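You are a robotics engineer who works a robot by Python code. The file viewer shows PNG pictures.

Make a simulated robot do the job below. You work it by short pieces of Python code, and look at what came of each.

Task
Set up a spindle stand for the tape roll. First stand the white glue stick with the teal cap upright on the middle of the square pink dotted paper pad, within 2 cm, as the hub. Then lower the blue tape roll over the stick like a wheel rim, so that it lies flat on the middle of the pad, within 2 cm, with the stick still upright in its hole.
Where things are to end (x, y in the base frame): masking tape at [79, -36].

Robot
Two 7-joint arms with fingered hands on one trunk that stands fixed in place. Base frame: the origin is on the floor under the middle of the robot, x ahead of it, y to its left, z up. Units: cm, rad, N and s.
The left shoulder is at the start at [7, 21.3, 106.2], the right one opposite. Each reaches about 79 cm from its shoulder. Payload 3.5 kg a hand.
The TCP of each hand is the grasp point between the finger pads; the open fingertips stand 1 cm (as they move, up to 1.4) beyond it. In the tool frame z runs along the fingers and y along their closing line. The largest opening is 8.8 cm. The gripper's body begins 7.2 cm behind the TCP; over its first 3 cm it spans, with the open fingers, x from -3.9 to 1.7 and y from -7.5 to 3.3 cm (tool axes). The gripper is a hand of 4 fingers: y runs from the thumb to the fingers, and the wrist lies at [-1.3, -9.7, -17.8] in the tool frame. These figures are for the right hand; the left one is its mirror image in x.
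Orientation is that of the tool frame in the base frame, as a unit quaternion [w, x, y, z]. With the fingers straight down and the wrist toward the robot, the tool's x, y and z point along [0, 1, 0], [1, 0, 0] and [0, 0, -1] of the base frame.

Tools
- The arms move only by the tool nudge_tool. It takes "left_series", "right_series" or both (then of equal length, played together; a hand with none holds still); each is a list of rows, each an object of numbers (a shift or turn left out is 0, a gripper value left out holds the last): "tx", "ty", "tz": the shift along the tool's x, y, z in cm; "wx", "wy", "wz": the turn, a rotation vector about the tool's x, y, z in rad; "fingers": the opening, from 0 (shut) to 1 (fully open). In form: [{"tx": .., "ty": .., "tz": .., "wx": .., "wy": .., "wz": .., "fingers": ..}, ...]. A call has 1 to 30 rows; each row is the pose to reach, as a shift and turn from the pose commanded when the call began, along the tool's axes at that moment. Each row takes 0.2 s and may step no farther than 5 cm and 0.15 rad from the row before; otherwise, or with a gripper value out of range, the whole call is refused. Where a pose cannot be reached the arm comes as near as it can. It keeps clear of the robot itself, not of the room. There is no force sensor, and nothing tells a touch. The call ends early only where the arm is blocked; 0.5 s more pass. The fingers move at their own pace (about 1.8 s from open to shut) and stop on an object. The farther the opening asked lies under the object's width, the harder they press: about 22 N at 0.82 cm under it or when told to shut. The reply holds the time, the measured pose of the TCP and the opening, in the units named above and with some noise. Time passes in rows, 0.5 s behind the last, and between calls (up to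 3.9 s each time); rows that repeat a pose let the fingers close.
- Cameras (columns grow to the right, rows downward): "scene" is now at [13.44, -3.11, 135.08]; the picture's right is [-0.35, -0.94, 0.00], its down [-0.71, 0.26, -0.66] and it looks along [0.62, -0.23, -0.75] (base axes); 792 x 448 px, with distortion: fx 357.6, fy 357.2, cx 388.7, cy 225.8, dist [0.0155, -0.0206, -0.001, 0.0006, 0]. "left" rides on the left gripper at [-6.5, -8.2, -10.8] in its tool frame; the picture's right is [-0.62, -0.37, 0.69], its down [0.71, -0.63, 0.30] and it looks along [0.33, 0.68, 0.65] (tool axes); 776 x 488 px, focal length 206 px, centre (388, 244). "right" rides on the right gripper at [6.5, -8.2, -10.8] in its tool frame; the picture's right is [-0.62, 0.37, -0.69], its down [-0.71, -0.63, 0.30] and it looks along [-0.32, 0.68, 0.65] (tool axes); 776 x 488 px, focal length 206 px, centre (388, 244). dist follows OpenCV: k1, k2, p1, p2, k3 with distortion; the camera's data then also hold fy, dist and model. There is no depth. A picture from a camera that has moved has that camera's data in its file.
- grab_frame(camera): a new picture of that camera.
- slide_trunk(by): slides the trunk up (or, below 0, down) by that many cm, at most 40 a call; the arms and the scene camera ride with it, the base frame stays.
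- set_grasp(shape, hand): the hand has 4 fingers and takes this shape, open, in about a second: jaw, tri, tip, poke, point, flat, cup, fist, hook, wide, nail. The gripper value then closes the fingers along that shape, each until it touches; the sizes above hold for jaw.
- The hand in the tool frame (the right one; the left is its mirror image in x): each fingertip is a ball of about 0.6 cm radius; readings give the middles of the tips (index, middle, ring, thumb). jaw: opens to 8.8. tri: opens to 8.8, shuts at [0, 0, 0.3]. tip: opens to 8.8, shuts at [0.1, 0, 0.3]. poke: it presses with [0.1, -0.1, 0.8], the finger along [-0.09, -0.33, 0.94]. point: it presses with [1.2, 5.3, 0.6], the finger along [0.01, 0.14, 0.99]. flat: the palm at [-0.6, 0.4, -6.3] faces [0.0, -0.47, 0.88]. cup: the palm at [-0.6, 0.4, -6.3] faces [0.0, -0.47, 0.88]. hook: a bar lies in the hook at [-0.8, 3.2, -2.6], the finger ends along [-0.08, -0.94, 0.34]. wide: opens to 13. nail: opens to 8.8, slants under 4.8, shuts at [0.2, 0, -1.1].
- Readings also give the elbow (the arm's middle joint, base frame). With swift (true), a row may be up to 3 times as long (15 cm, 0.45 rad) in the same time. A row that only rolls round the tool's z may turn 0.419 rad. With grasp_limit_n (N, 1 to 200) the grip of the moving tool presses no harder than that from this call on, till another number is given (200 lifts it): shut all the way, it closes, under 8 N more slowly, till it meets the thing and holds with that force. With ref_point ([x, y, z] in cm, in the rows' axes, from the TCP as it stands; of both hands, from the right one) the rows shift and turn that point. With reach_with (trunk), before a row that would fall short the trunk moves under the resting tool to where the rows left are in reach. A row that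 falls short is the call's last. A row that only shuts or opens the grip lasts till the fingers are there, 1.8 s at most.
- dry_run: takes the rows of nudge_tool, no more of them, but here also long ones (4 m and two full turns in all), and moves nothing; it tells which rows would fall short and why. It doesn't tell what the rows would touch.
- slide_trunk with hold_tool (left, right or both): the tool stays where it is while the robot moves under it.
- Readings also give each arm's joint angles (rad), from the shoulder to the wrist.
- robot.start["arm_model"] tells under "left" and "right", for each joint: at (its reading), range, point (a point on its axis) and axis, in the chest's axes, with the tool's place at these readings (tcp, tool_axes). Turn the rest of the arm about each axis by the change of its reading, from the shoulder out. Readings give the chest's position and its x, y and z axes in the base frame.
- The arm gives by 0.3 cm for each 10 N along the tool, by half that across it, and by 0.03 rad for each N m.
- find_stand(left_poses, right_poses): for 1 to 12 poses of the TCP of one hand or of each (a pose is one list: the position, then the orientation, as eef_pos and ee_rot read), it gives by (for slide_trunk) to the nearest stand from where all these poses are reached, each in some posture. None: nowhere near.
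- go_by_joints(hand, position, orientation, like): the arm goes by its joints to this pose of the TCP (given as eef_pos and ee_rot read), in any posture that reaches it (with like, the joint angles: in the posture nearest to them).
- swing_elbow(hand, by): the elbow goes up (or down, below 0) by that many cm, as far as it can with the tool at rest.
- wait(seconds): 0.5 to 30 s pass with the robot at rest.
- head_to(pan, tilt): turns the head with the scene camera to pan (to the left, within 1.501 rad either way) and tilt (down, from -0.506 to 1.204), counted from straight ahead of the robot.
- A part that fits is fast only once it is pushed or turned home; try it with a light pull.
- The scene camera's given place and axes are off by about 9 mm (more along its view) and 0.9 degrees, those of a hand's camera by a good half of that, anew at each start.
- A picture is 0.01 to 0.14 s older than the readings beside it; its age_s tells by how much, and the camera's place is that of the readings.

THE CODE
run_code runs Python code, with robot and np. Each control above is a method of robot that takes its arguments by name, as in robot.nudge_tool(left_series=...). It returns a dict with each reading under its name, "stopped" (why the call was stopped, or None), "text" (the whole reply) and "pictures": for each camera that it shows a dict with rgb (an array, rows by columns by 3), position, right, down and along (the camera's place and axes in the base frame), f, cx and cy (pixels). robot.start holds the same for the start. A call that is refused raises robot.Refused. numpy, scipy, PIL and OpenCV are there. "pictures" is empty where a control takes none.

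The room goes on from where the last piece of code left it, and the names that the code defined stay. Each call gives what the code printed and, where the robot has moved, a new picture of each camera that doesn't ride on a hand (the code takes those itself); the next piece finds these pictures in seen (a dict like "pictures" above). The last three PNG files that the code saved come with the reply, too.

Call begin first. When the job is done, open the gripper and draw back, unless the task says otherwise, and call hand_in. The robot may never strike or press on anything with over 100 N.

Request:
begin()

```text
The code runs in /workdir/runs/start0.
time: 0.0
left_eef_pos: [52.14, 4.78, 103.51]
left_ee_rot: [-0.001, 0.707, 0.707, -0.001]
left_finger_gap: 8.77
left_shape: jaw
left_fingertips: [[-0.49, 4.92, 0.25], [0.91, 5.05, 0.36], [2.27, 4.99, 0.06], [-0.01, -4.98, 0.1]]
left_joint angles: [2.73, 0.054, 0.717, 1.759, 0.689, -0.368, 0.077]
left_elbow: [20.81, 21.17, 132.27]
right_eef_pos: [41.36, -34.53, 112.85]
right_ee_rot: [-0.001, 0.707, 0.707, -0.001]
right_finger_gap: 8.77
right_shape: jaw
right_fingertips: [[0.5, 4.91, 0.2], [-0.92, 5.03, 0.23], [-2.31, 4.99, -0.1], [-0.04, -5.05, 0.07]]
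right_joint angles: [2.909, -0.279, -1.115, 1.883, -1.133, -0.555, -0.003]
right_elbow: [14.97, -15.61, 134.23]
trunk travel left (down, up): [-62.5, 21.5]
chest position: [0.26, -0.15, 106.22]
chest axes: [[1.0, 0.0002, -0.0024], [-0.0002, 1.0, 0.0006], [0.0024, -0.0006, 1.0]]
head pan, tilt: [-0.358, 0.852]
at 0 s; pictures: scene
```

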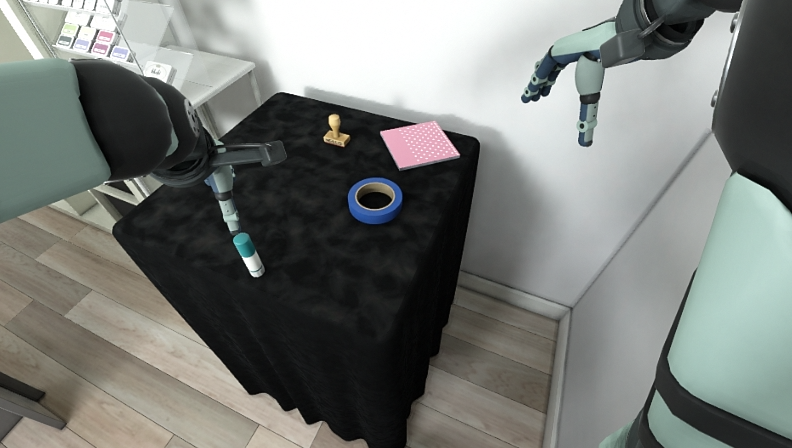

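```python
import numpy as np, cv2, json
from PIL import Image
print(robot.start.keys())
for k,v in robot.start.items():
    if k not in('pictures','text'): print(k,v)
P={}
for c in ['scene','left','right']:
    r=robot.grab_frame(camera=c)
    p=r['pictures'][c]; P[c]=p
    print(c,{k:v for k,v in p.items() if k!='rgb'})
    im=Image.fromarray(p['rgb']); im=im.resize((im.width*2,im.height*2),Image.LANCZOS); im.save(c+'.png')
```

```text
dict_keys(['stopped', 'text', 'time', 'left_eef_pos', 'left_ee_rot', 'left_finger_gap', 'left_shape', 'left_fingertips', 'left_joint angles', 'left_elbow', 'right_eef_pos', 'right_ee_rot', 'right_finger_gap', 'right_shape', 'right_fingertips', 'right_joint angles', 'right_elbow', 'trunk travel left (down, up)', 'chest position', 'chest axes', 'head pan, tilt', 'pictures', 'arm_model'])
stopped None
time 0.0
left_eef_pos [52.14, 4.78, 103.51]
left_ee_rot [-0.001, 0.707, 0.707, -0.001]
left_finger_gap 8.77
left_shape jaw
left_fingertips [[-0.49, 4.92, 0.25], [0.91, 5.05, 0.36], [2.27, 4.99, 0.06], [-0.01, -4.98, 0.1]]
left_joint angles [2.73, 0.054, 0.717, 1.759, 0.689, -0.368, 0.077]
left_elbow [20.81, 21.17, 132.27]
right_eef_pos [41.36, -34.53, 112.85]
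right_ee_rot [-0.001, 0.707, 0.707, -0.001]
right_finger_gap 8.77
right_shape jaw
right_fingertips [[0.5, 4.91, 0.2], [-0.92, 5.03, 0.23], [-2.31, 4.99, -0.1], [-0.04, -5.05, 0.07]]
right_joint angles [2.909, -0.279, -1.115, 1.883, -1.133, -0.555, -0.003]
right_elbow [14.97, -15.61, 134.23]
trunk travel left (down, up) [-62.5, 21.5]
chest position [0.26, -0.15, 106.22]
chest axes [[1.0, 0.0002, -0.0024], [-0.0002, 1.0, 0.0006], [0.0024, -0.0006, 1.0]]
head pan, tilt [-0.358, 0.852]
arm_model {'left': {'at': [2.72935, 0.05376, 0.7175, 1.76016, 0.68906, -0.36774, 0.0761], 'range': [[-1.15192, 2.96706], [-0.40143, 2.56563], [-2.56563, 2.56563], [0.03491, 2.51327], [-1.46608, 1.46608], [-2.00713, 2.00713], [-3.00197, 3.00197]], 'point': [[6.74, 14.6, 0.02], [6.74, 21.35, 0.02], [10.27, 21.83, 8.13], [20.52, 21.05, 26.27], [35.73, 6.33, 19.09], [41.87, 6.13, 15.28], [45.2, 6.13, 10.9]], 'axis': [[0.0, -1.0, 0.0006], [-0.9172, 0.0002, 0.3984], [-0.3979, -0.0543, -0.9158], [0.5869, 0.7522, -0.2996], [0.5234, -0.0703, 0.8492], [-0.0603, -0.9971, -0.0453], [-0.6049, 0.0004, 0.7963]], 'slides': [False, False, False, False, False, False, False], 'tcp': [51.63, 4.86, -2.46], 'tool_axes': [[-0.0002, 1.0, -0.0006], [1.0, 0.0002, 0.0038], [0.0038, -0.0006, -1.0]]}, 'right': {'at': [2.90929, -0.27995, -1.11492, 1.88373, -1.13254, -0.55554, -0.00349], 'range': [[-1.15192, 2.96706], [-0.40143, 2.56563], [-2.56563, 2.56563], [0.03491, 2.51327], [-1.46608, 1.46608], [-2.00713, 2.00713], [-3.00197, 3.00197]], 'point': [[6.74, -14.48, 0.04], [6.74, -21.23, 0.04], [8.68, -18.78, 8.33], [14.61, -15.55, 28.06], [24.38, -35.64, 27.37], [31.13, -35.65, 24.78], [34.46, -35.65, 20.4]], 'axis': [[0.0, -1.0, 0.0006], [0.9737, -0.0001, -0.2279], [0.219, 0.2769, 0.9356], [0.8465, 0.4229, -0.3233], [-0.3577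, 0.0022, -0.9338], [-0.0023, -1.0, -0.0014], [0.6047, -0.0003, -0.7964]], 'slides': [False, False, False, False, False, False, False], 'tcp': [40.88, -34.4, 7.04], 'tool_axes': [[-0.0005, 1.0, -0.0007], [1.0, 0.0005, 0.0036], [0.0036, -0.0007, -1.0]]}}
scene {'position': array([ 13.44,  -3.11, 135.08]), 'right': array([-3.498e-01, -9.368e-01,  3.000e-04]), 'down': array([-0.706 ,  0.2634, -0.6574]), 'along': array([ 0.6158, -0.2301, -0.7535]), 'f': 357.6, 'cx': 388.7, 'cy': 225.8, 'fy': 357.2, 'dist': array([ 0.0155, -0.0206, -0.001 ,  0.0006,  0.    ]), 'model': 'radial', 'age_s': 0.112}
left {'position': array([ 43.79,  -1.73, 114.17]), 'right': array([-0.3691, -0.62  , -0.6923]), 'down': array([-0.6302,  0.7146, -0.3038]), 'along': array([ 0.6831,  0.3241, -0.6545]), 'f': 205.8, 'cx': 388.0, 'cy': 244.0, 'age_s': 0.093}
right {'position': array([ 33.17, -28.06, 123.86]), 'right': array([ 0.3679, -0.621 ,  0.692 ]), 'down': array([-0.6315, -0.7131, -0.3042]), 'along': array([ 0.6825, -0.3251, -0.6546]), 'f': 205.8, 'cx': 388.0, 'cy': 244.0, 'age_s': 0.109}
at 0 s; pictures: scene.png, left.png, right.png
```

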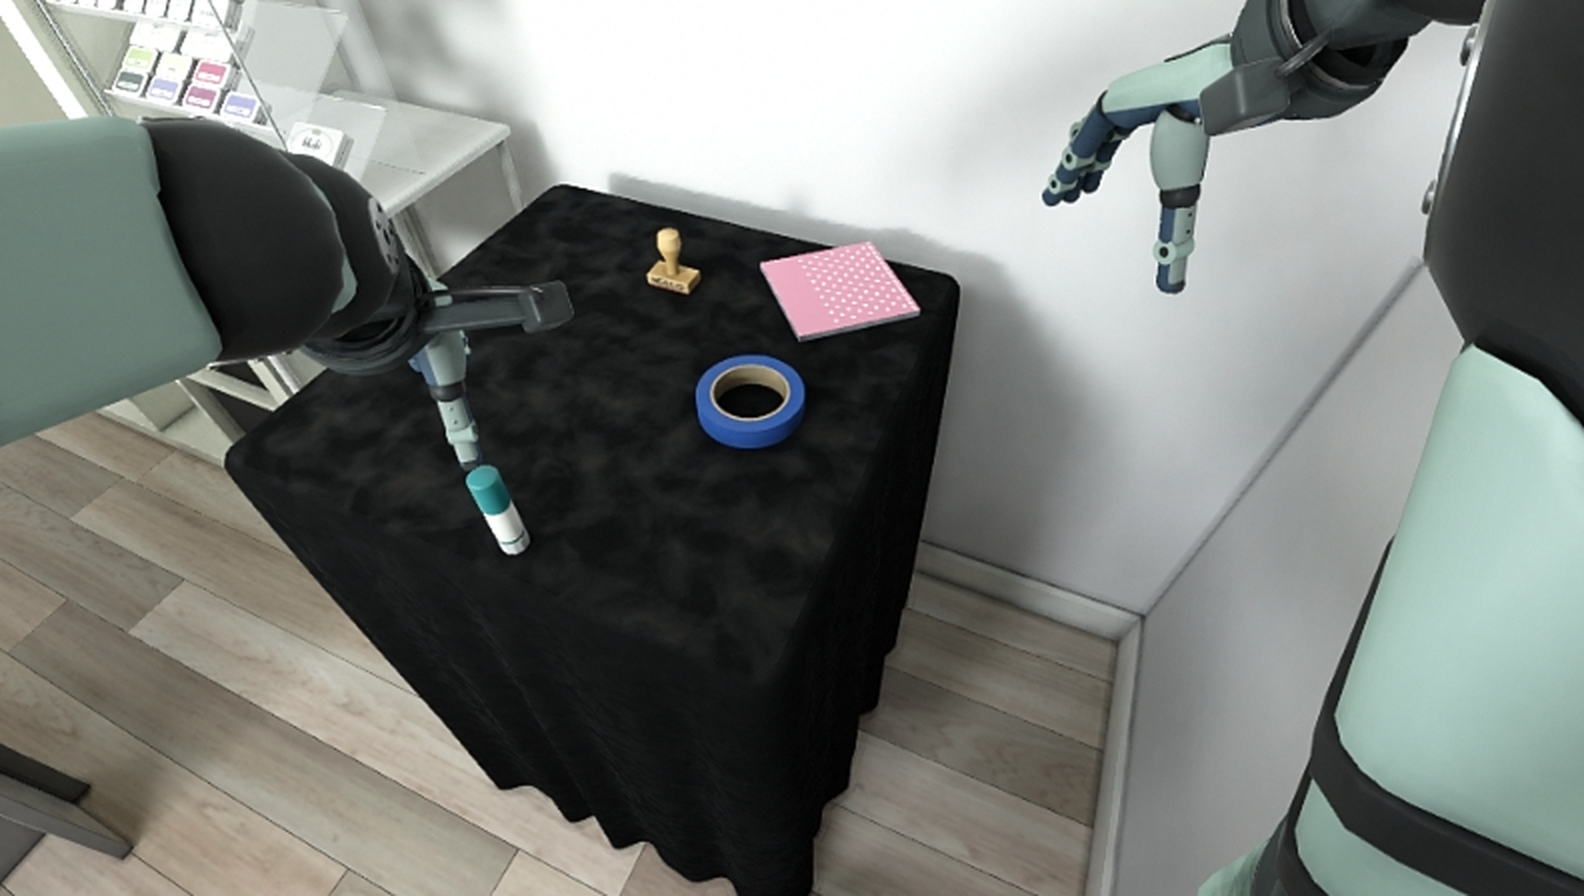

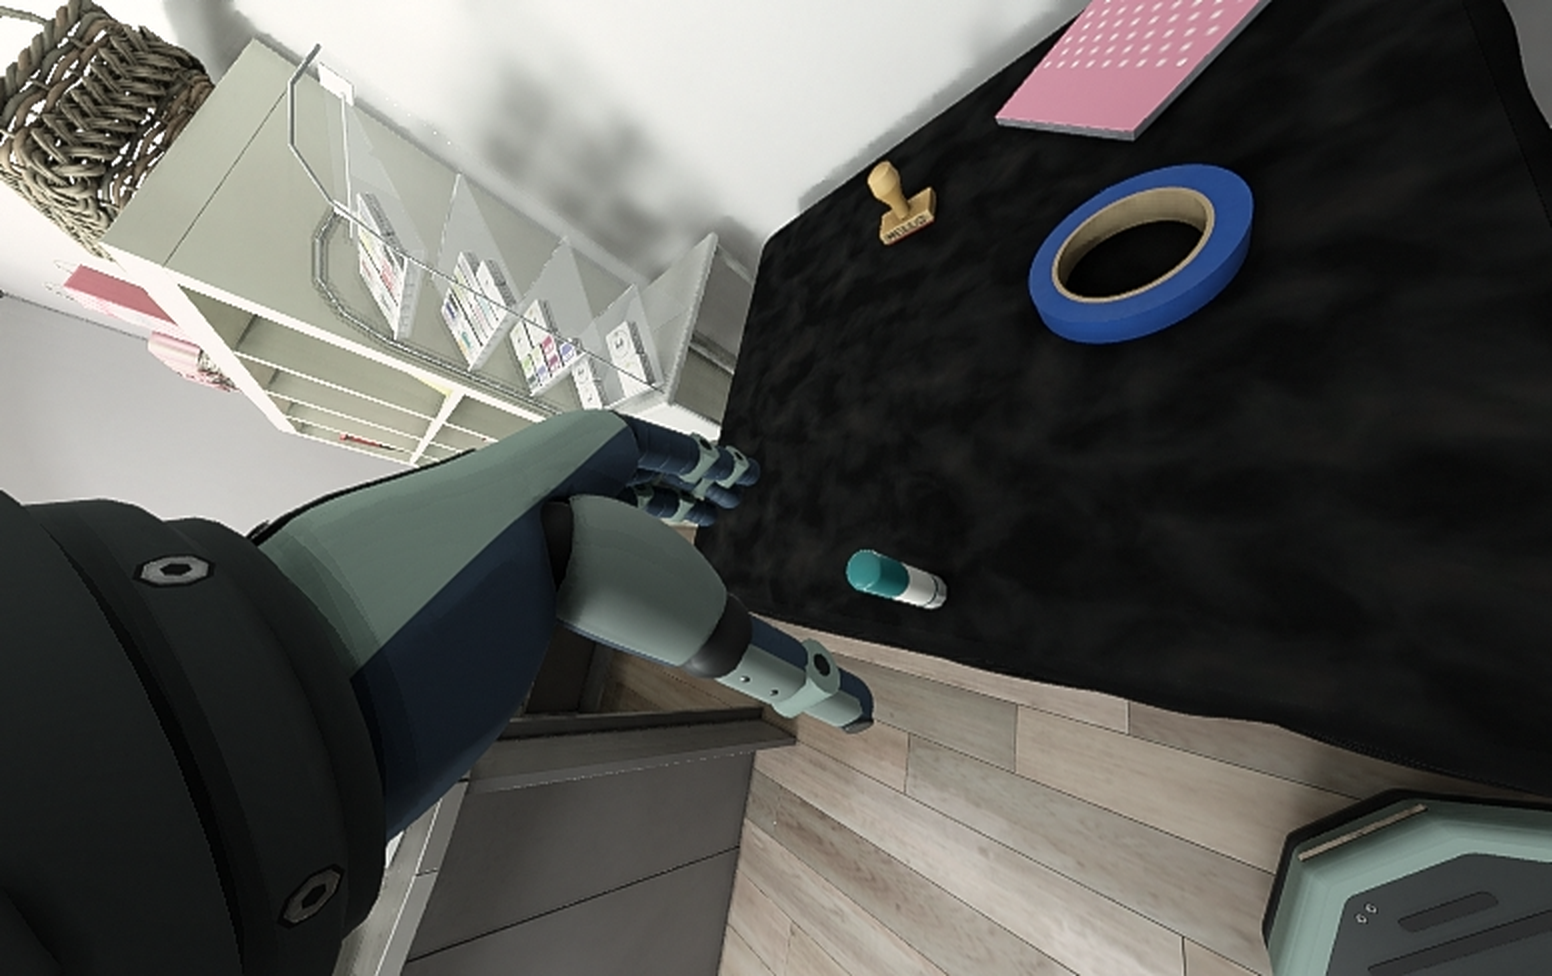

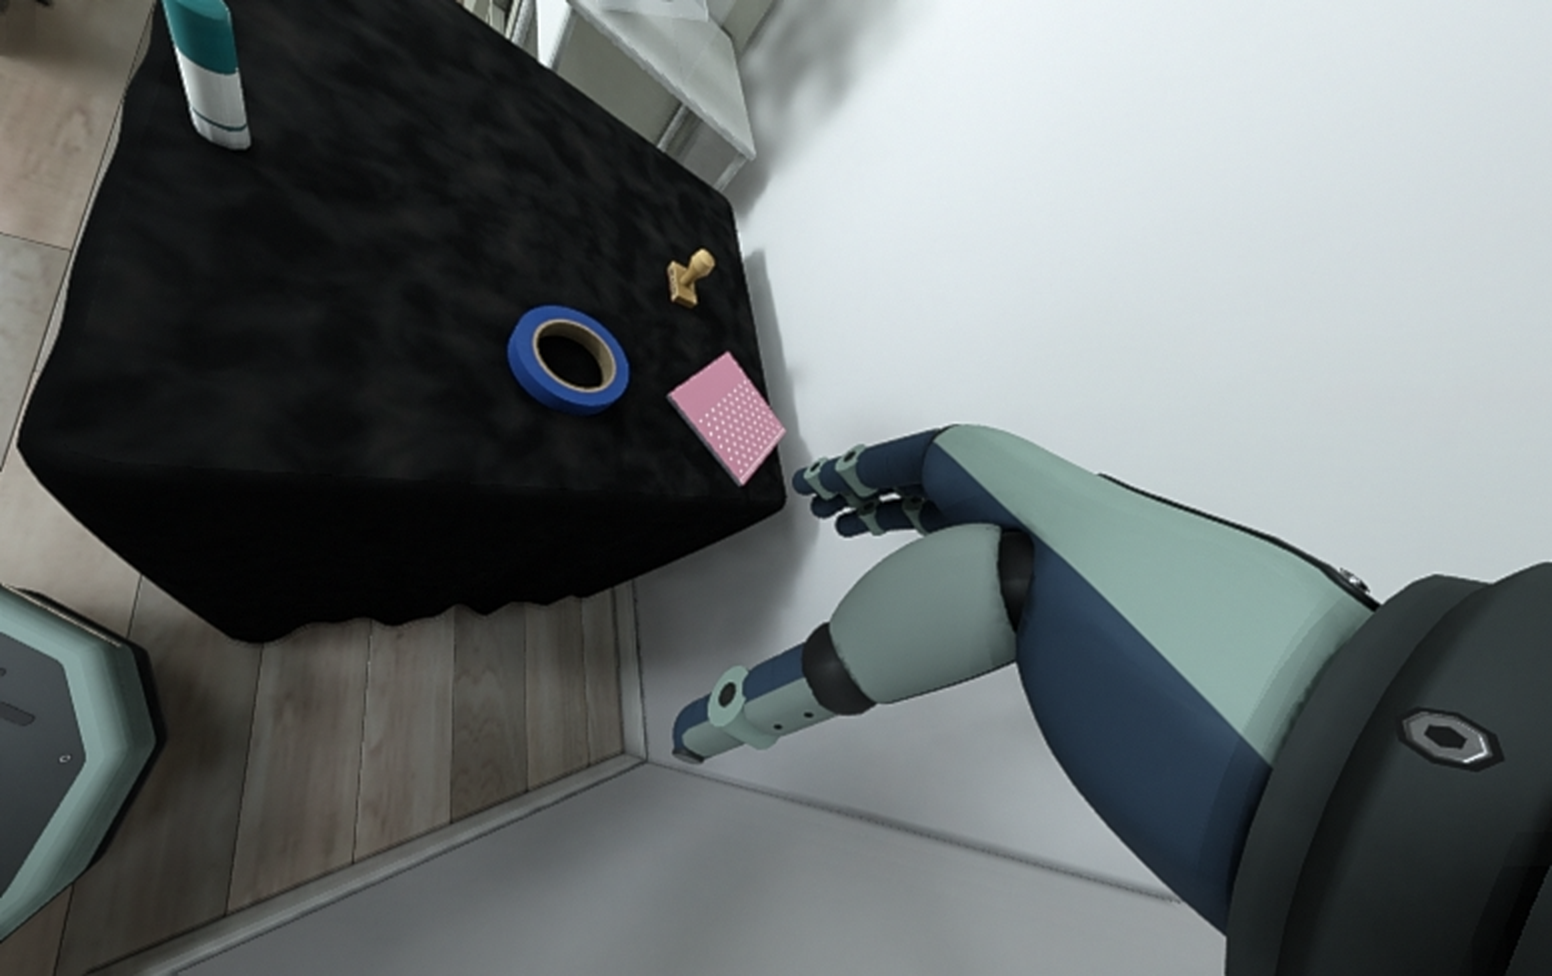

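```python
from scipy.spatial.transform import Rotation as Rot
def ray(p,u,v):
    if 'dist' in p and p['dist'] is not None:
        K=np.array([[p['f'],0,p['cx']],[0,p.get('fy',p['f']),p['cy']],[0,0,1]])
        x,y=cv2.undistortPoints(np.array([[[u,v]]],float),K,np.array(p['dist']))[0,0]
    else: x,y=(u-p['cx'])/p['f'],(v-p['cy'])/p['f']
    d=x*np.array(p['right'])+y*np.array(p['down'])+np.array(p['along'])
    return np.array(p['position'],float),d/np.linalg.norm(d)
def proj(p,X):
    X=np.atleast_2d(X)-p['position']
    c=np.stack([X@p['right'],X@p['down'],X@p['along']],1)
    K=np.array([[p['f'],0,p['cx']],[0,p.get('fy',p['f']),p['cy']],[0,0,1]])
    return cv2.projectPoints(c,np.zeros(3),np.zeros(3),K,np.array(p.get('dist',np.zeros(5))))[0][:,0]
def tri(obs):
    A=np.zeros((3,3));b=np.zeros(3);rs=[]
    for p,u,v in obs:
        o,d=ray(p,u,v);M=np.eye(3)-np.outer(d,d);A+=M;b+=M@o;rs.append((o,M))
    X=np.linalg.solve(A,b)
    return X.round(2),[round(float(np.linalg.norm(M@(X-o))),2) for o,M in rs]
def onz(p,u,v,z):
    o,d=ray(p,u,v);return (o+d*(z-o[2])/d[2]).round(2)
def T(**k): return tri([(P[c],(u-.5)/2,(v-.5)/2) for c,(u,v) in k.items()])
print('stick top',T(scene=(481,476),left=(863,572)))
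print('stick bot',T(scene=(514,544),left=(932,592),right=(226,136)))
print('padA',T(scene=(761,264),right=(727,352),left=(997,119)))
print('padB',T(scene=(870,242),right=(785,430)))
print('padC',T(scene=(919,309),right=(742,483)))
print('padD',T(scene=(799,334),right=(668,396),left=(1135,133)))
print('tape',T(scene=(750,392),right=(575,355),left=(1134,243)))
print('stamp top',T(scene=(668,235),right=(705,260),left=(882,174)))
def crop(p,box,s,name):
    im=Image.fromarray(p['rgb']).crop(box); im.resize((int(im.width*s),int(im.height*s)),Image.BICUBIC).save(name)
crop(P['scene'],(300,90,500,240),6,'a.png')
crop(P['scene'],(200,210,300,300),8,'b.png')
```

```text
stick top (array([56.8 ,  7.16, 90.  ]), [0.62, 0.62])
stick bot (array([55.93,  6.85, 81.91]), [0.89, 0.38, 0.53])
padA (array([ 87.9 , -28.83,  82.33]), [0.62, 0.35, 0.29])
padB (array([ 90.94, -45.64,  79.43]), [0.16, 0.16])
padC (array([ 73.89, -44.25,  80.3 ]), [0.11, 0.11])
padD (array([ 72.47, -28.  ,  82.45]), [0.28, 0.14, 0.22])
tape (array([ 63.75, -18.94,  84.76]), [0.51, 0.26, 0.3])
stamp top (array([ 88.88, -17.6 ,  88.56]), [0.77, 0.42, 0.36])
at 0 s; pictures: a.png, b.png
```

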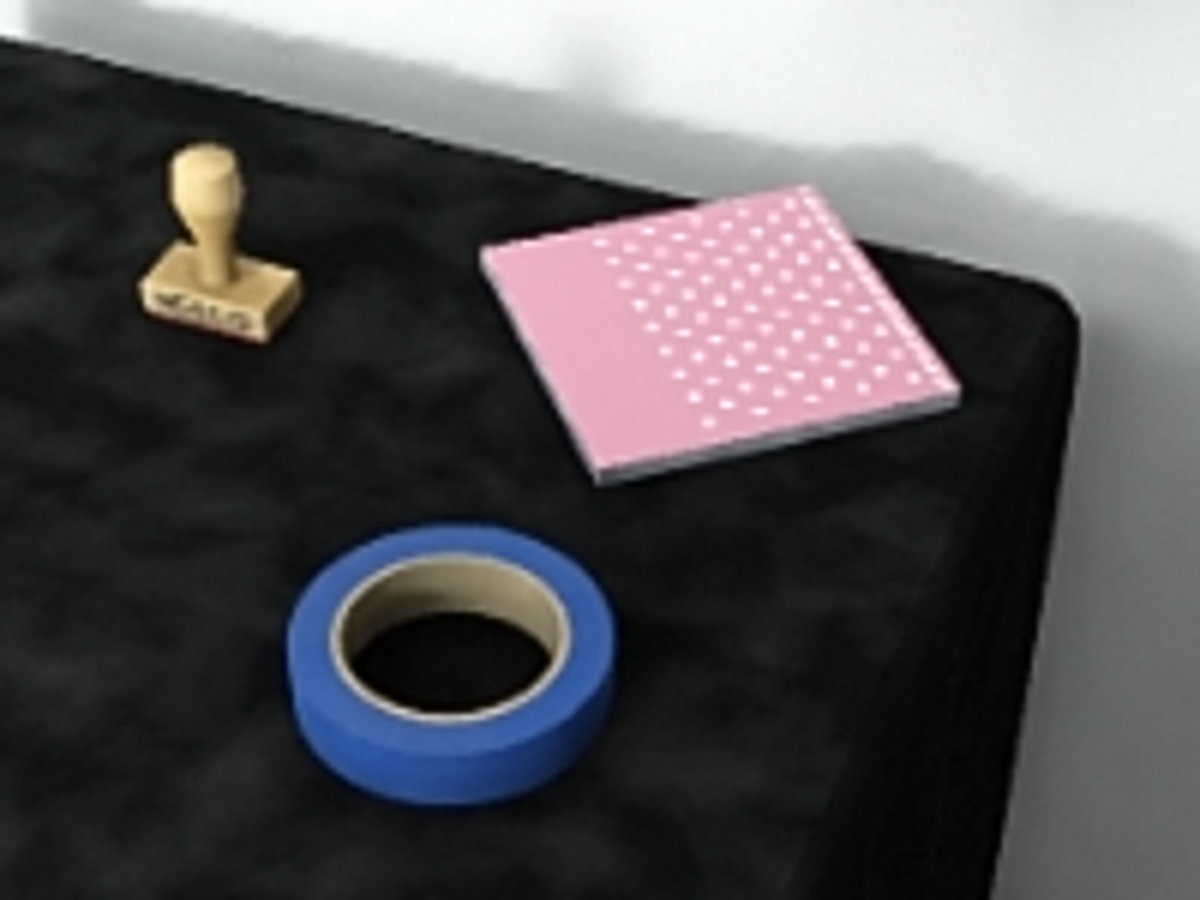

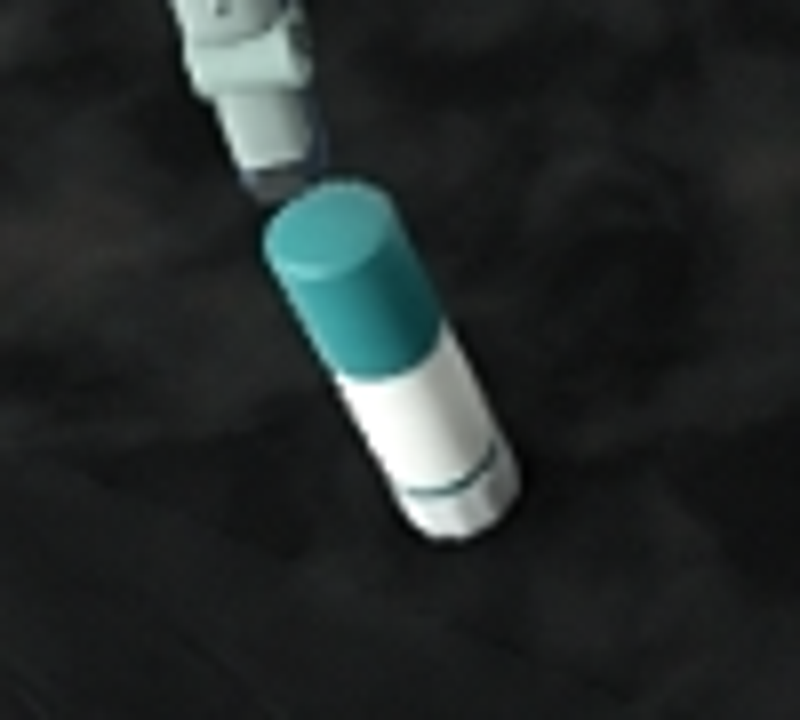

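```python
from scipy.optimize import least_squares
AM=robot.start['arm_model']
def fk(h,q,allpts=False):
    m=AM[h];R=np.eye(3);t=np.zeros(3);pts=[]
    for i in range(7):
        a=np.array(m['axis'][i]);a=a/np.linalg.norm(a);p=np.array(m['point'][i])
        pts.append(R@p+t)
        Ri=Rot.from_rotvec(a*(q[i]-m['at'][i])).as_matrix()
        t=R@(p-Ri@p)+t;R=R@Ri
    X=R@np.array(m['tcp'])+t;RR=R@np.array(m['tool_axes']).T
    return (X,RR,np.array(pts)) if allpts else (X,RR)
def q2R(q): return Rot.from_quat([q[1],q[2],q[3],q[0]]).as_matrix()
def R2q(R):
    q=Rot.from_matrix(R).as_quat();return [float(q[3]),float(q[0]),float(q[1]),float(q[2])]
R0=np.array([[0,1,0],[1,0,0],[0,0,-1]],float).T
def Rz(d): return Rot.from_euler('z',d,degrees=True).as_matrix()
def Rx(d): return Rot.from_euler('x',d,degrees=True).as_matrix()
def Ry(d): return Rot.from_euler('y',d,degrees=True).as_matrix()
def ik(h,X,R,chestz=106.22,q0=None,n=1):
    m=AM[h];rg=np.array(m['range']);Xc=np.array(X)-np.array([0.26+0.0,-0.15,chestz])
    best=None
    rng=np.random.default_rng(0)
    for k in range(n):
        s=np.array(m['at'] if q0 is None else q0) if k==0 else rng.uniform(rg[:,0],rg[:,1])
        s=np.clip(s,rg[:,0]+.021,rg[:,1]-.021)
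        def f(q):
            x,r=fk(h,q);return np.r_[x-Xc,20*Rot.from_matrix(r.T@R).as_rotvec()]
        o=least_squares(f,s,bounds=(rg[:,0]+.02,rg[:,1]-.02),max_nfev=60)
        e=np.linalg.norm(o.fun)
        if best is None or e<best[0]: best=(e,o.x)
        if e<0.02:break
    return best
X,R,pts=fk('right',AM['right']['at'],True)
print([round(np.linalg.norm(pts[i+1]-pts[i]),1) for i in range(6)], [ (R.T@(p-X)).round(1) for p in pts[4:]])
import time;t=time.time()
# yaw = direction of tool y (deg), pitch about tool y (fingers swing toward tool -x .. ), lean about tool x
def ori(yaw,pitch=0,lean=0):
    return Rz(yaw)@R0@Ry(pitch)@Rx(lean)
print(ori(-80,40).round(2), ori(0,0,-20).round(2))
for yaw in [0,-30,-45,-60,-75,-90]:
    row=[]
    for pitch in [0,20,30,40,50,60]:
        e,q=ik('right',[79,-36,85],ori(yaw,pitch),chestz=98,n=2)
        row.append(round(e,1))
    print(yaw,row)
print(time.time()-t)
```

```text
[np.float64(6.8), np.float64(8.9), np.float64(20.9), np.float64(22.4), np.float64(7.2), np.float64(5.5)] [array([ -1.2, -16.4, -20.4]), array([ -1.3,  -9.7, -17.8]), array([ -1.3,  -6.4, -13.4])]
[[ 0.75  0.17  0.63]
 [ 0.13 -0.98  0.11]
 [ 0.64  0.   -0.77]] [[ 0.    0.94  0.34]
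 [ 1.    0.    0.  ]
 [ 0.    0.34 -0.94]]
0 [np.float64(3.9), np.float64(5.1), np.float64(5.7), np.float64(6.3), np.float64(6.9), np.float64(7.5)]
-30 [np.float64(3.7), np.float64(2.3), np.float64(1.8), np.float64(1.4), np.float64(1.2), np.float64(1.1)]
-45 [np.float64(4.3), np.float64(1.8), np.float64(0.6), np.float64(0.0), np.float64(0.0), np.float64(1.7)]
-60 [np.float64(5.4), np.float64(2.0), np.float64(0.6), np.float64(0.0), np.float64(0.0), np.float64(0.0)]
-75 [np.float64(6.8), np.float64(2.9), np.float64(0.9), np.float64(0.0), np.float64(0.0), np.float64(0.0)]
-90 [np.float64(8.4), np.float64(4.3), np.float64(2.3), np.float64(0.5), np.float64(0.9), np.float64(0.0)]
18.136600971221924
at 0 s; pictures: none, as the robot has not moved
```

```python
S=P['scene']
for n,(u,v) in dict(farL=(560,185),farR=(957,280),nearL=(226,462),nearR=(770,680)).items():
    print(n,onz(S,u/2,v/2,81.5))
for n,(u,v) in dict(corner=(1140,640),backwall=(920,570),rightwall=(1110,890)).items():
    print(n,onz(S,u/2,v/2,0))
def snap(c,name=None,s=2):
    p=robot.grab_frame(camera=c)['pictures'][c]
    if name:
        im=Image.fromarray(p['rgb']); im.resize((int(im.width*s),int(im.height*s)),Image.LANCZOS).save(name)
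    return p
robot.head_to(pan=0.7,tilt=0.6); snap('scene','a.png',1.5)
robot.head_to(pan=-1.0,tilt=0.6); snap('scene','b.png',1.5)
r=robot.head_to(pan=-0.2,tilt=0.75)
print(r['text'])
```

```text
farL [117.04  -7.74  81.5 ]
farR [ 76.13 -50.56  81.5 ]
nearL [74.81 31.67 81.5 ]
nearR [ 35.34 -10.68  81.5 ]
corner [ 50.36 -95.57   0.  ]
backwall [ 80.67 -61.55   0.  ]
rightwall [ 15.82 -61.89   0.  ]
time: 5.4
left_eef_pos: [52.16, 4.73, 103.55]
left_ee_rot: [-0.001, 0.707, 0.707, -0.001]
left_finger_gap: 8.77
left_shape: jaw
left_fingertips: [[-0.49, 4.92, 0.25], [0.91, 5.05, 0.36], [2.27, 4.99, 0.06], [-0.01, -4.98, 0.1]]
left_joint angles: [2.73, 0.052, 0.717, 1.758, 0.689, -0.372, 0.075]
left_elbow: [20.81, 20.74, 132.41]
right_eef_pos: [41.38, -34.58, 112.88]
right_ee_rot: [-0.002, 0.707, 0.707, 0.0]
right_finger_gap: 8.77
right_shape: jaw
right_fingertips: [[0.5, 4.91, 0.2], [-0.92, 5.03, 0.23], [-2.31, 4.99, -0.1], [-0.04, -5.05, 0.07]]
right_joint angles: [2.909, -0.278, -1.114, 1.88, -1.133, -0.557, -0.002]
right_elbow: [15.01, -15.77, 134.12]
trunk travel left (down, up): [-62.5, 21.5]
chest position: [0.26, -0.15, 106.22]
chest axes: [[1.0, 0.0, -0.0024], [0.0, 1.0, 0.0006], [0.0024, -0.0006, 1.0]]
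head pan, tilt: [-0.199, 0.75]
at 5 s; pictures: scene, a.png, b.png
```

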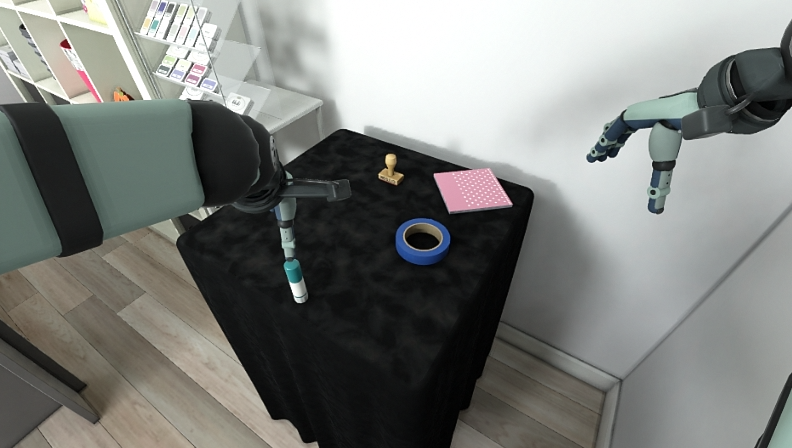

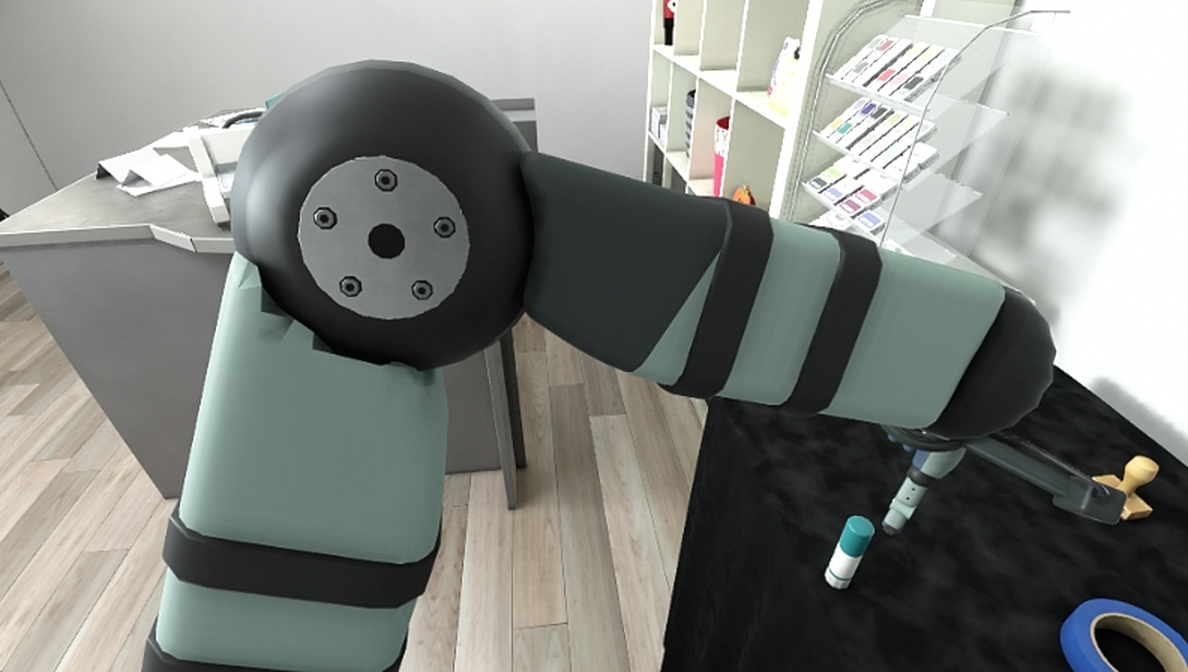

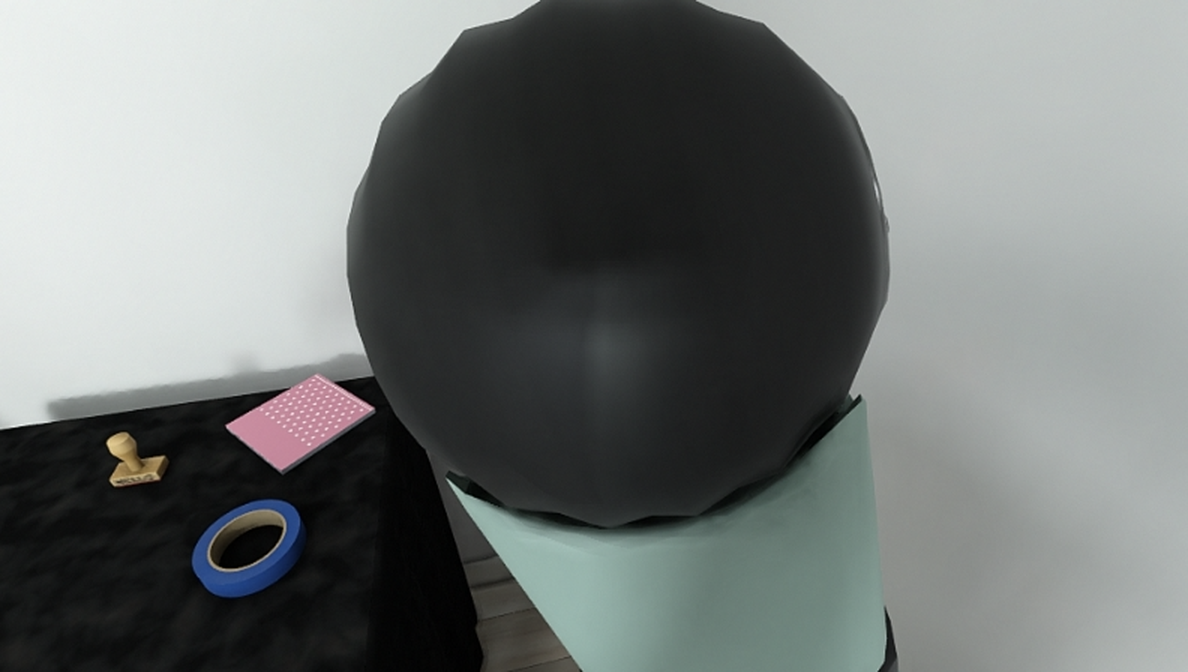

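```python
last=r
def upd(r):
    global last
    if 'right_eef_pos' in r: last=r
    return r
def pose(h='right'): return np.array(last[h+'_eef_pos'],float),q2R(last[h+'_ee_rot'])
def mkrows(h,wps,step=2.5,astep=0.1,fingers=None):
    X0,R0_=pose(h);rows=[];Xa,Ra=X0,R0_
    for Xb,Rb in wps:
        Xb=np.array(Xb,float);Rb=Ra if Rb is None else Rb
        w=Rot.from_matrix(Ra.T@Rb).as_rotvec()
        n=max(1,int(np.ceil(max(np.linalg.norm(Xb-Xa)/step,np.linalg.norm(w)/astep))))
        for i in range(1,n+1):
            s=i/n;X=Xa+(Xb-Xa)*s;R=Ra@Rot.from_rotvec(w*s).as_matrix()
            t=R0_.T@(X-X0);ww=Rot.from_matrix(R0_.T@R).as_rotvec()
            row=dict(zip(['tx','ty','tz','wx','wy','wz'],map(float,np.r_[t,ww])))
            if fingers is not None: row['fingers']=fingers
            rows.append(row)
        Xa,Ra=Xb,Rb
    return rows
def st(h='right'):
    print(h,last[h+'_eef_pos'],last[h+'_ee_rot'],'gap',last[h+'_finger_gap'],'q',last[h+'_joint angles'],'elbow',last[h+'_elbow'],'chest',last['chest position'],'stopped',last['stopped'],'t',last['time'])
def move(h,X,R=None,step=2.5,astep=0.1,fingers=None,quiet=False,**k):
    rows=mkrows(h,[(X,R)],step,astep,fingers)
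    assert len(rows)<=30,len(rows)
    r=upd(robot.nudge_tool(**{h+'_series':rows},**k))
    if not quiet or r['stopped']: st(h)
    return r
def dry(h,wps,step=4,astep=0.14):
    r=robot.dry_run(**{h+'_series':mkrows(h,wps,step,astep)});print(r['text']);return r
dry('left',[([45,28,110],None)])
move('left',[52,5,108])
move('left',[45,28,110])
```

```text
every row is in reach
left fingertips at the last pose, as now bent (base frame): [[49.7, 27.6, 109.7], [49.8, 29.0, 109.6], [49.8, 30.4, 109.9], [39.8, 28.1, 109.8]]
left [51.89, 5.03, 108.03] [-0.001, 0.707, 0.707, -0.001] gap 8.77 q [2.801, 0.052, 0.716, 1.676, 0.71, -0.504, 0.017] elbow [18.92, 20.94, 133.24] chest [0.25, -0.15, 106.22] stopped None t 6.8
left [45.0, 28.04, 109.82] [-0.001, 0.707, 0.707, -0.001] gap 8.77 q [2.943, 0.855, 0.826, 1.936, 1.262, -0.365, -0.609] elbow [13.0, 42.27, 126.25] chest [0.27, 0.08, 106.15] stopped None t 9.7
at 10 s; pictures: scene
```

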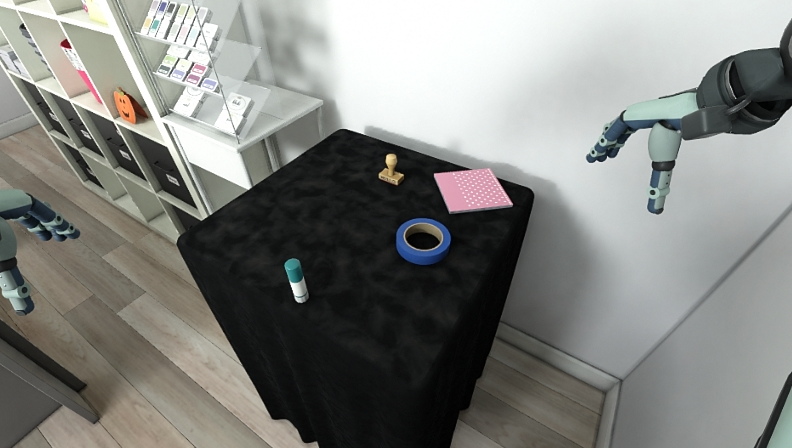

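```python
def postures(X,R,chestz,n=12,h='right'):
    out=[];rg=np.array(AM[h]['range']);rng=np.random.default_rng(1)
    for k in range(n):
        e,q=ik(h,X,R,chestz,q0=rng.uniform(rg[:,0],rg[:,1]))
        if e<0.1:
            pts=fk(h,q,True)[2]+[0.26,-.15,chestz]
            out.append(q);print(q.round(2),'elbow',pts[3].round(0),'wrist',pts[5].round(0))
    return out
print('stick');postures([56,7,86],ori(-30,60),100,8)
print('pad');postures([79,-36,87],ori(-65,60),100,8)
print(robot.find_stand(right_poses=[[56,7,86]+R2q(ori(-30,60)),[79,-36,87]+R2q(ori(-65,60)),[79,-36,94]+R2q(ori(-65,60))])['text'])
dry('right',[([55,-18,105],ori(-45,45))])
```

```text
stick
[ 2.43 -0.38  0.47  1.92  0.33  0.69  1.52] elbow [ 26.  -9. 119.] wrist [40. -2. 94.]
[ 0.86  0.27  2.22  1.92  0.38  1.26 -0.72] elbow [ 30. -27.  82.] wrist [40. -2. 94.]
[ 1.12  0.35  2.02  1.89  0.73  1.19 -0.15] elbow [ 33. -29.  89.] wrist [40. -2. 94.]
pad
[ 1.12 -0.06 -2.53  0.92 -0.32  0.69 -2.62] elbow [ 35. -21.  89.] wrist [ 60. -34.  95.]
[ 1.72 -0.15 -1.08  0.92 -0.31  0.26  2.22] elbow [ 36. -19. 103.] wrist [ 60. -34.  95.]
[ 1.26  0.64  2.18  0.91  0.38  0.62 -0.61] elbow [ 31. -37.  94.] wrist [ 60. -34.  95.]
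by: -10.0
every row is in reach
right fingertips at the last pose, as now bent (base frame): [[58.7, -21.1, 105.4], [58.1, -21.9, 104.4], [57.3, -22.7, 103.6], [51.4, -14.4, 105.1]]
at 10 s; pictures: scene
```

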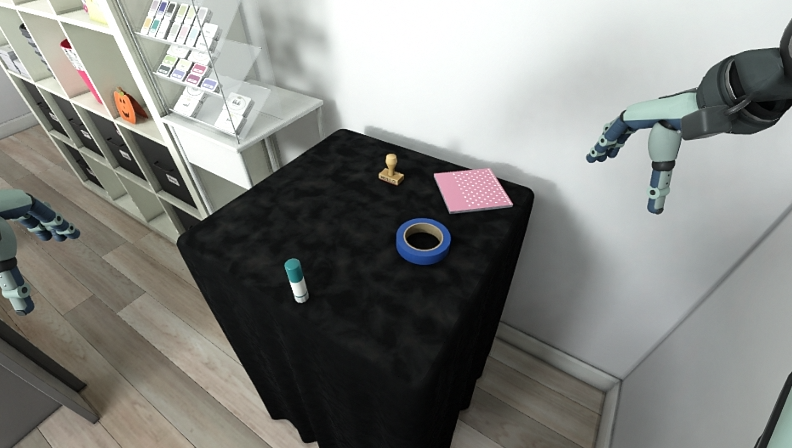

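```python
Xt=[58,-20,108];Rt=ori(-50,40)
e,qn=ik('right',Xt,Rt,106.2,q0=[1.6,0.6,1.4,1.8,0.5,0.6,0]);print(e,qn.round(2))
qc=np.array(last['right_joint angles'])
for s in np.linspace(0,1,9):
    X,R,pts=fk('right',qc+(qn-qc)*s,True);o=np.array([.26,-.15,106.2]);pts=pts+o
    print((X+o).round(0),'elbow',pts[3].round(0),'wrist',pts[5].round(0),'wall',round(min(0.698*p[0]+0.716*p[1]+33.3 for p in list(pts)+[X+o])))
```

```text
3.9999061131753776e-09 [2.26 0.72 1.4  1.81 1.43 0.29 0.58]
[ 41. -35. 113.] elbow [ 15. -16. 134.] wrist [ 31. -36. 131.] wall 23
[ 47. -33. 106.] elbow [ 18. -19. 134.] wrist [ 38. -35. 124.] wall 23
[ 52. -29. 100.] elbow [ 21. -22. 133.] wrist [ 43. -32. 118.] wall 23
[ 55. -24.  95.] elbow [ 23. -25. 131.] wrist [ 46. -28. 113.] wall 23
[ 57. -19.  93.] elbow [ 25. -27. 129.] wrist [ 47. -23. 111.] wall 23
[ 58. -16.  94.] elbow [ 26. -30. 127.] wrist [ 47. -19. 111.] wall 23
[ 59. -14.  97.] elbow [ 26. -33. 125.] wrist [ 46. -17. 113.] wall 23
[ 59. -15. 102.] elbow [ 26. -36. 123.] wrist [ 44. -18. 117.] wall 23
[ 58. -20. 108.] elbow [ 26. -39. 121.] wrist [ 42. -21. 121.] wall 22
at 10 s; pictures: none, as the robot has not moved
```

```python
Xt=[60,-22,112];Rt=ori(-55,45)
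e,qn=ik('right',Xt,Rt,106.2,q0=[1.4,0.7,1.8,1.7,0.6,0.6,0]);print(e,qn.round(2),(fk('right',qn,True)[2][3]+[0,0,106.2]).round(0))
try:
    r=upd(robot.go_by_joints(hand='right',position=Xt,orientation=R2q(Rt),like=[float(x) for x in qn]));st()
except robot.Refused as ex: print(ex)
V=[]
def view(name='a.png',s=2):
    r=robot.grab_frame(camera='right');p=r['pictures']['right'];upd(r)
    p=dict(p);p['X'],p['R']=pose('right');V.append(p)
    im=Image.fromarray(p['rgb']); im.resize((int(im.width*s),int(im.height*s)),Image.LANCZOS).save(name)
    print('view',len(V)-1);return p
view()
```

```text
9.595864771091259e-09 [2.31 0.7  1.39 1.68 1.41 0.29 0.58] [ 25. -38. 122.]
right [60.22, -21.94, 112.03] [-0.116, 0.88, 0.28, 0.365] gap 8.77 q [2.405, 0.696, 1.258, 1.716, 1.335, 0.241, 0.607] elbow [24.13, -38.3, 123.77] chest [0.41, 0.09, 106.17] stopped None t 14.4
view 0
at 14 s; pictures: scene, a.png
```

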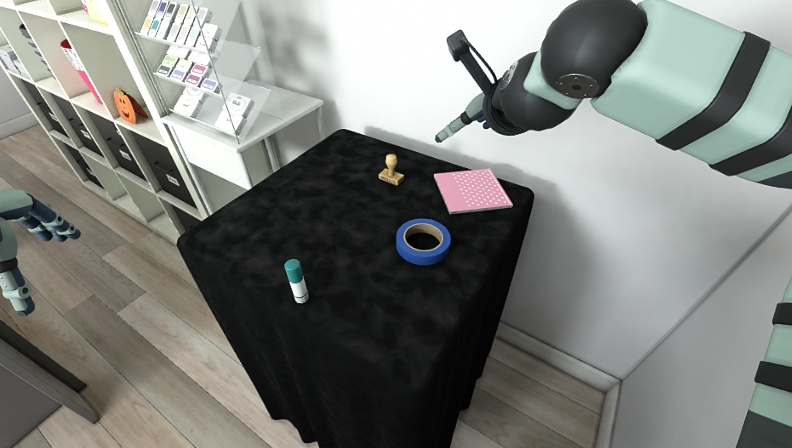

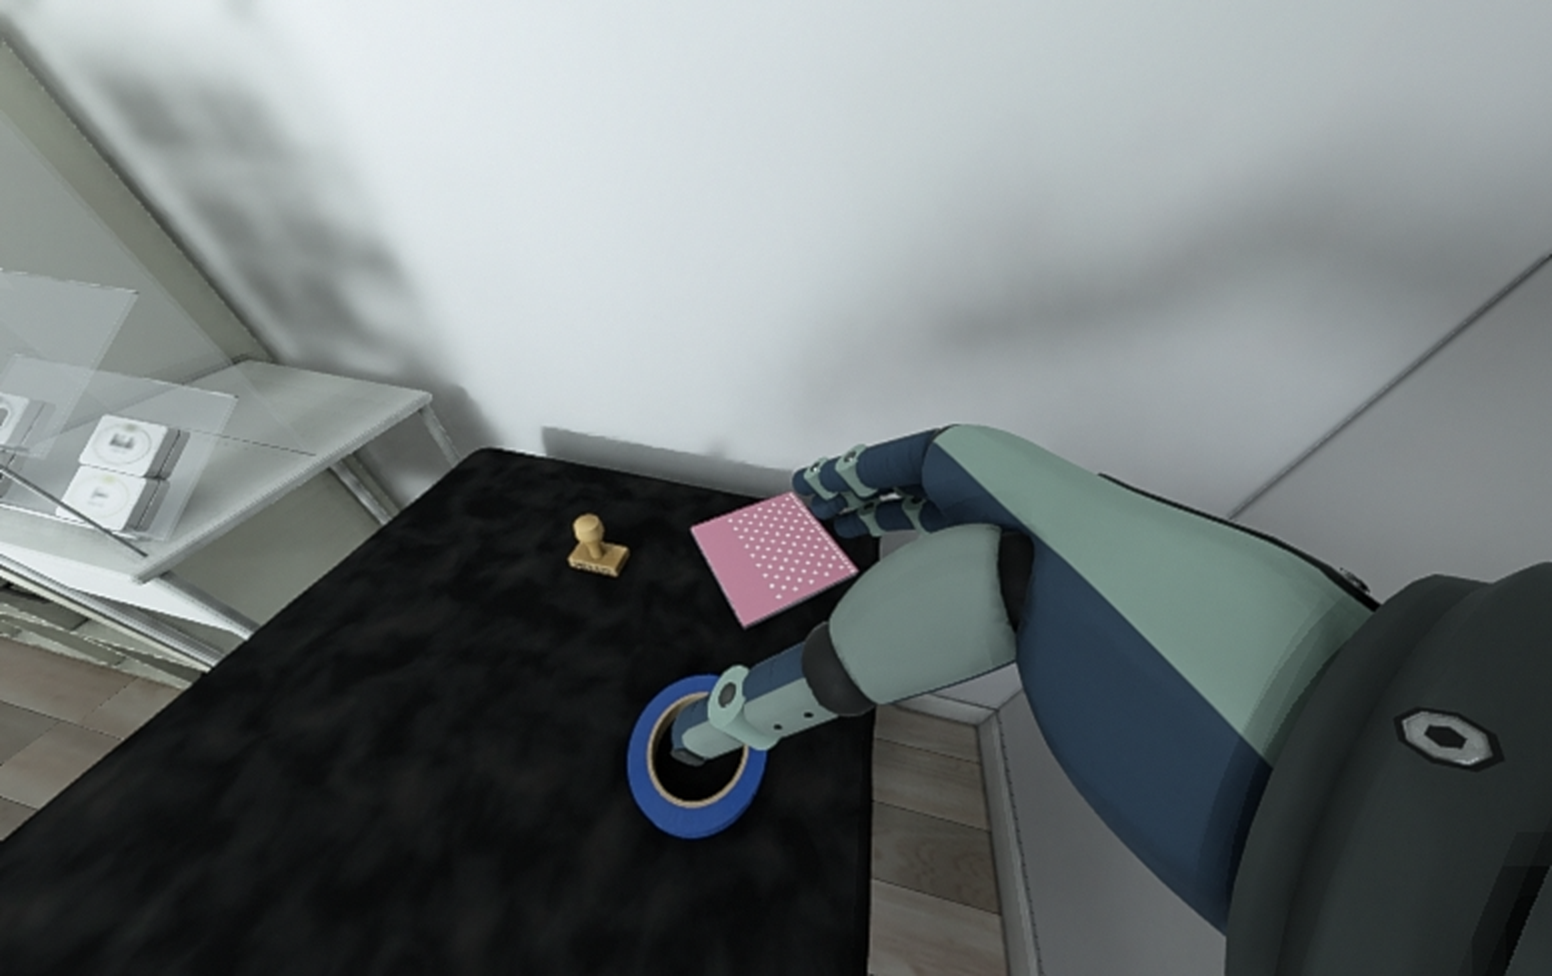

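```python
upd(robot.slide_trunk(by=-5));st();st('left')
move('right',[68,-33,99],ori(-55,45));view('a.png')
move('right',[73,-38,92],ori(-55,55));view('b.png')
move('right',[66,-38,95],ori(-10,10,-15));view('c.png')
```

```text
right [59.93, -21.95, 107.04] [-0.117, 0.88, 0.28, 0.365] gap 8.77 q [2.402, 0.696, 1.271, 1.71, 1.344, 0.243, 0.604] elbow [24.12, -38.15, 118.57] chest [0.37, 0.04, 101.07] stopped None t 15.6
left [44.86, 28.02, 105.0] [-0.001, 0.707, 0.707, -0.001] gap 8.77 q [2.943, 0.853, 0.831, 1.934, 1.265, -0.367, -0.607] elbow [12.89, 41.77, 121.22] chest [0.37, 0.04, 101.07] stopped None t 15.6
right [68.02, -33.09, 98.99] [-0.115, 0.882, 0.275, 0.365] gap 8.77 q [2.231, 0.822, 1.042, 1.424, 0.904, 0.243, 0.215] elbow [25.52, -41.27, 113.15] chest [0.36, -0.03, 101.0] stopped None t 18.0
view 1
right [72.94, -38.05, 91.9] [-0.134, 0.847, 0.268, 0.439] gap 8.77 q [1.976, 0.88, 0.986, 1.246, 0.436, 0.23, 0.099] elbow [26.68, -42.33, 107.62] chest [0.35, -0.03, 101.0] stopped None t 19.4
view 2
right [66.01, -37.99, 95.18] [0.04, 0.763, 0.627, 0.153] gap 8.77 q [2.334, 0.862, 0.744, 1.354, 0.634, -0.058, -0.745] elbow [23.07, -42.28, 113.88] chest [0.25, -0.05, 101.15] stopped None t 22.0
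view 3
at 22 s; pictures: scene, a.png, b.png, c.png
```

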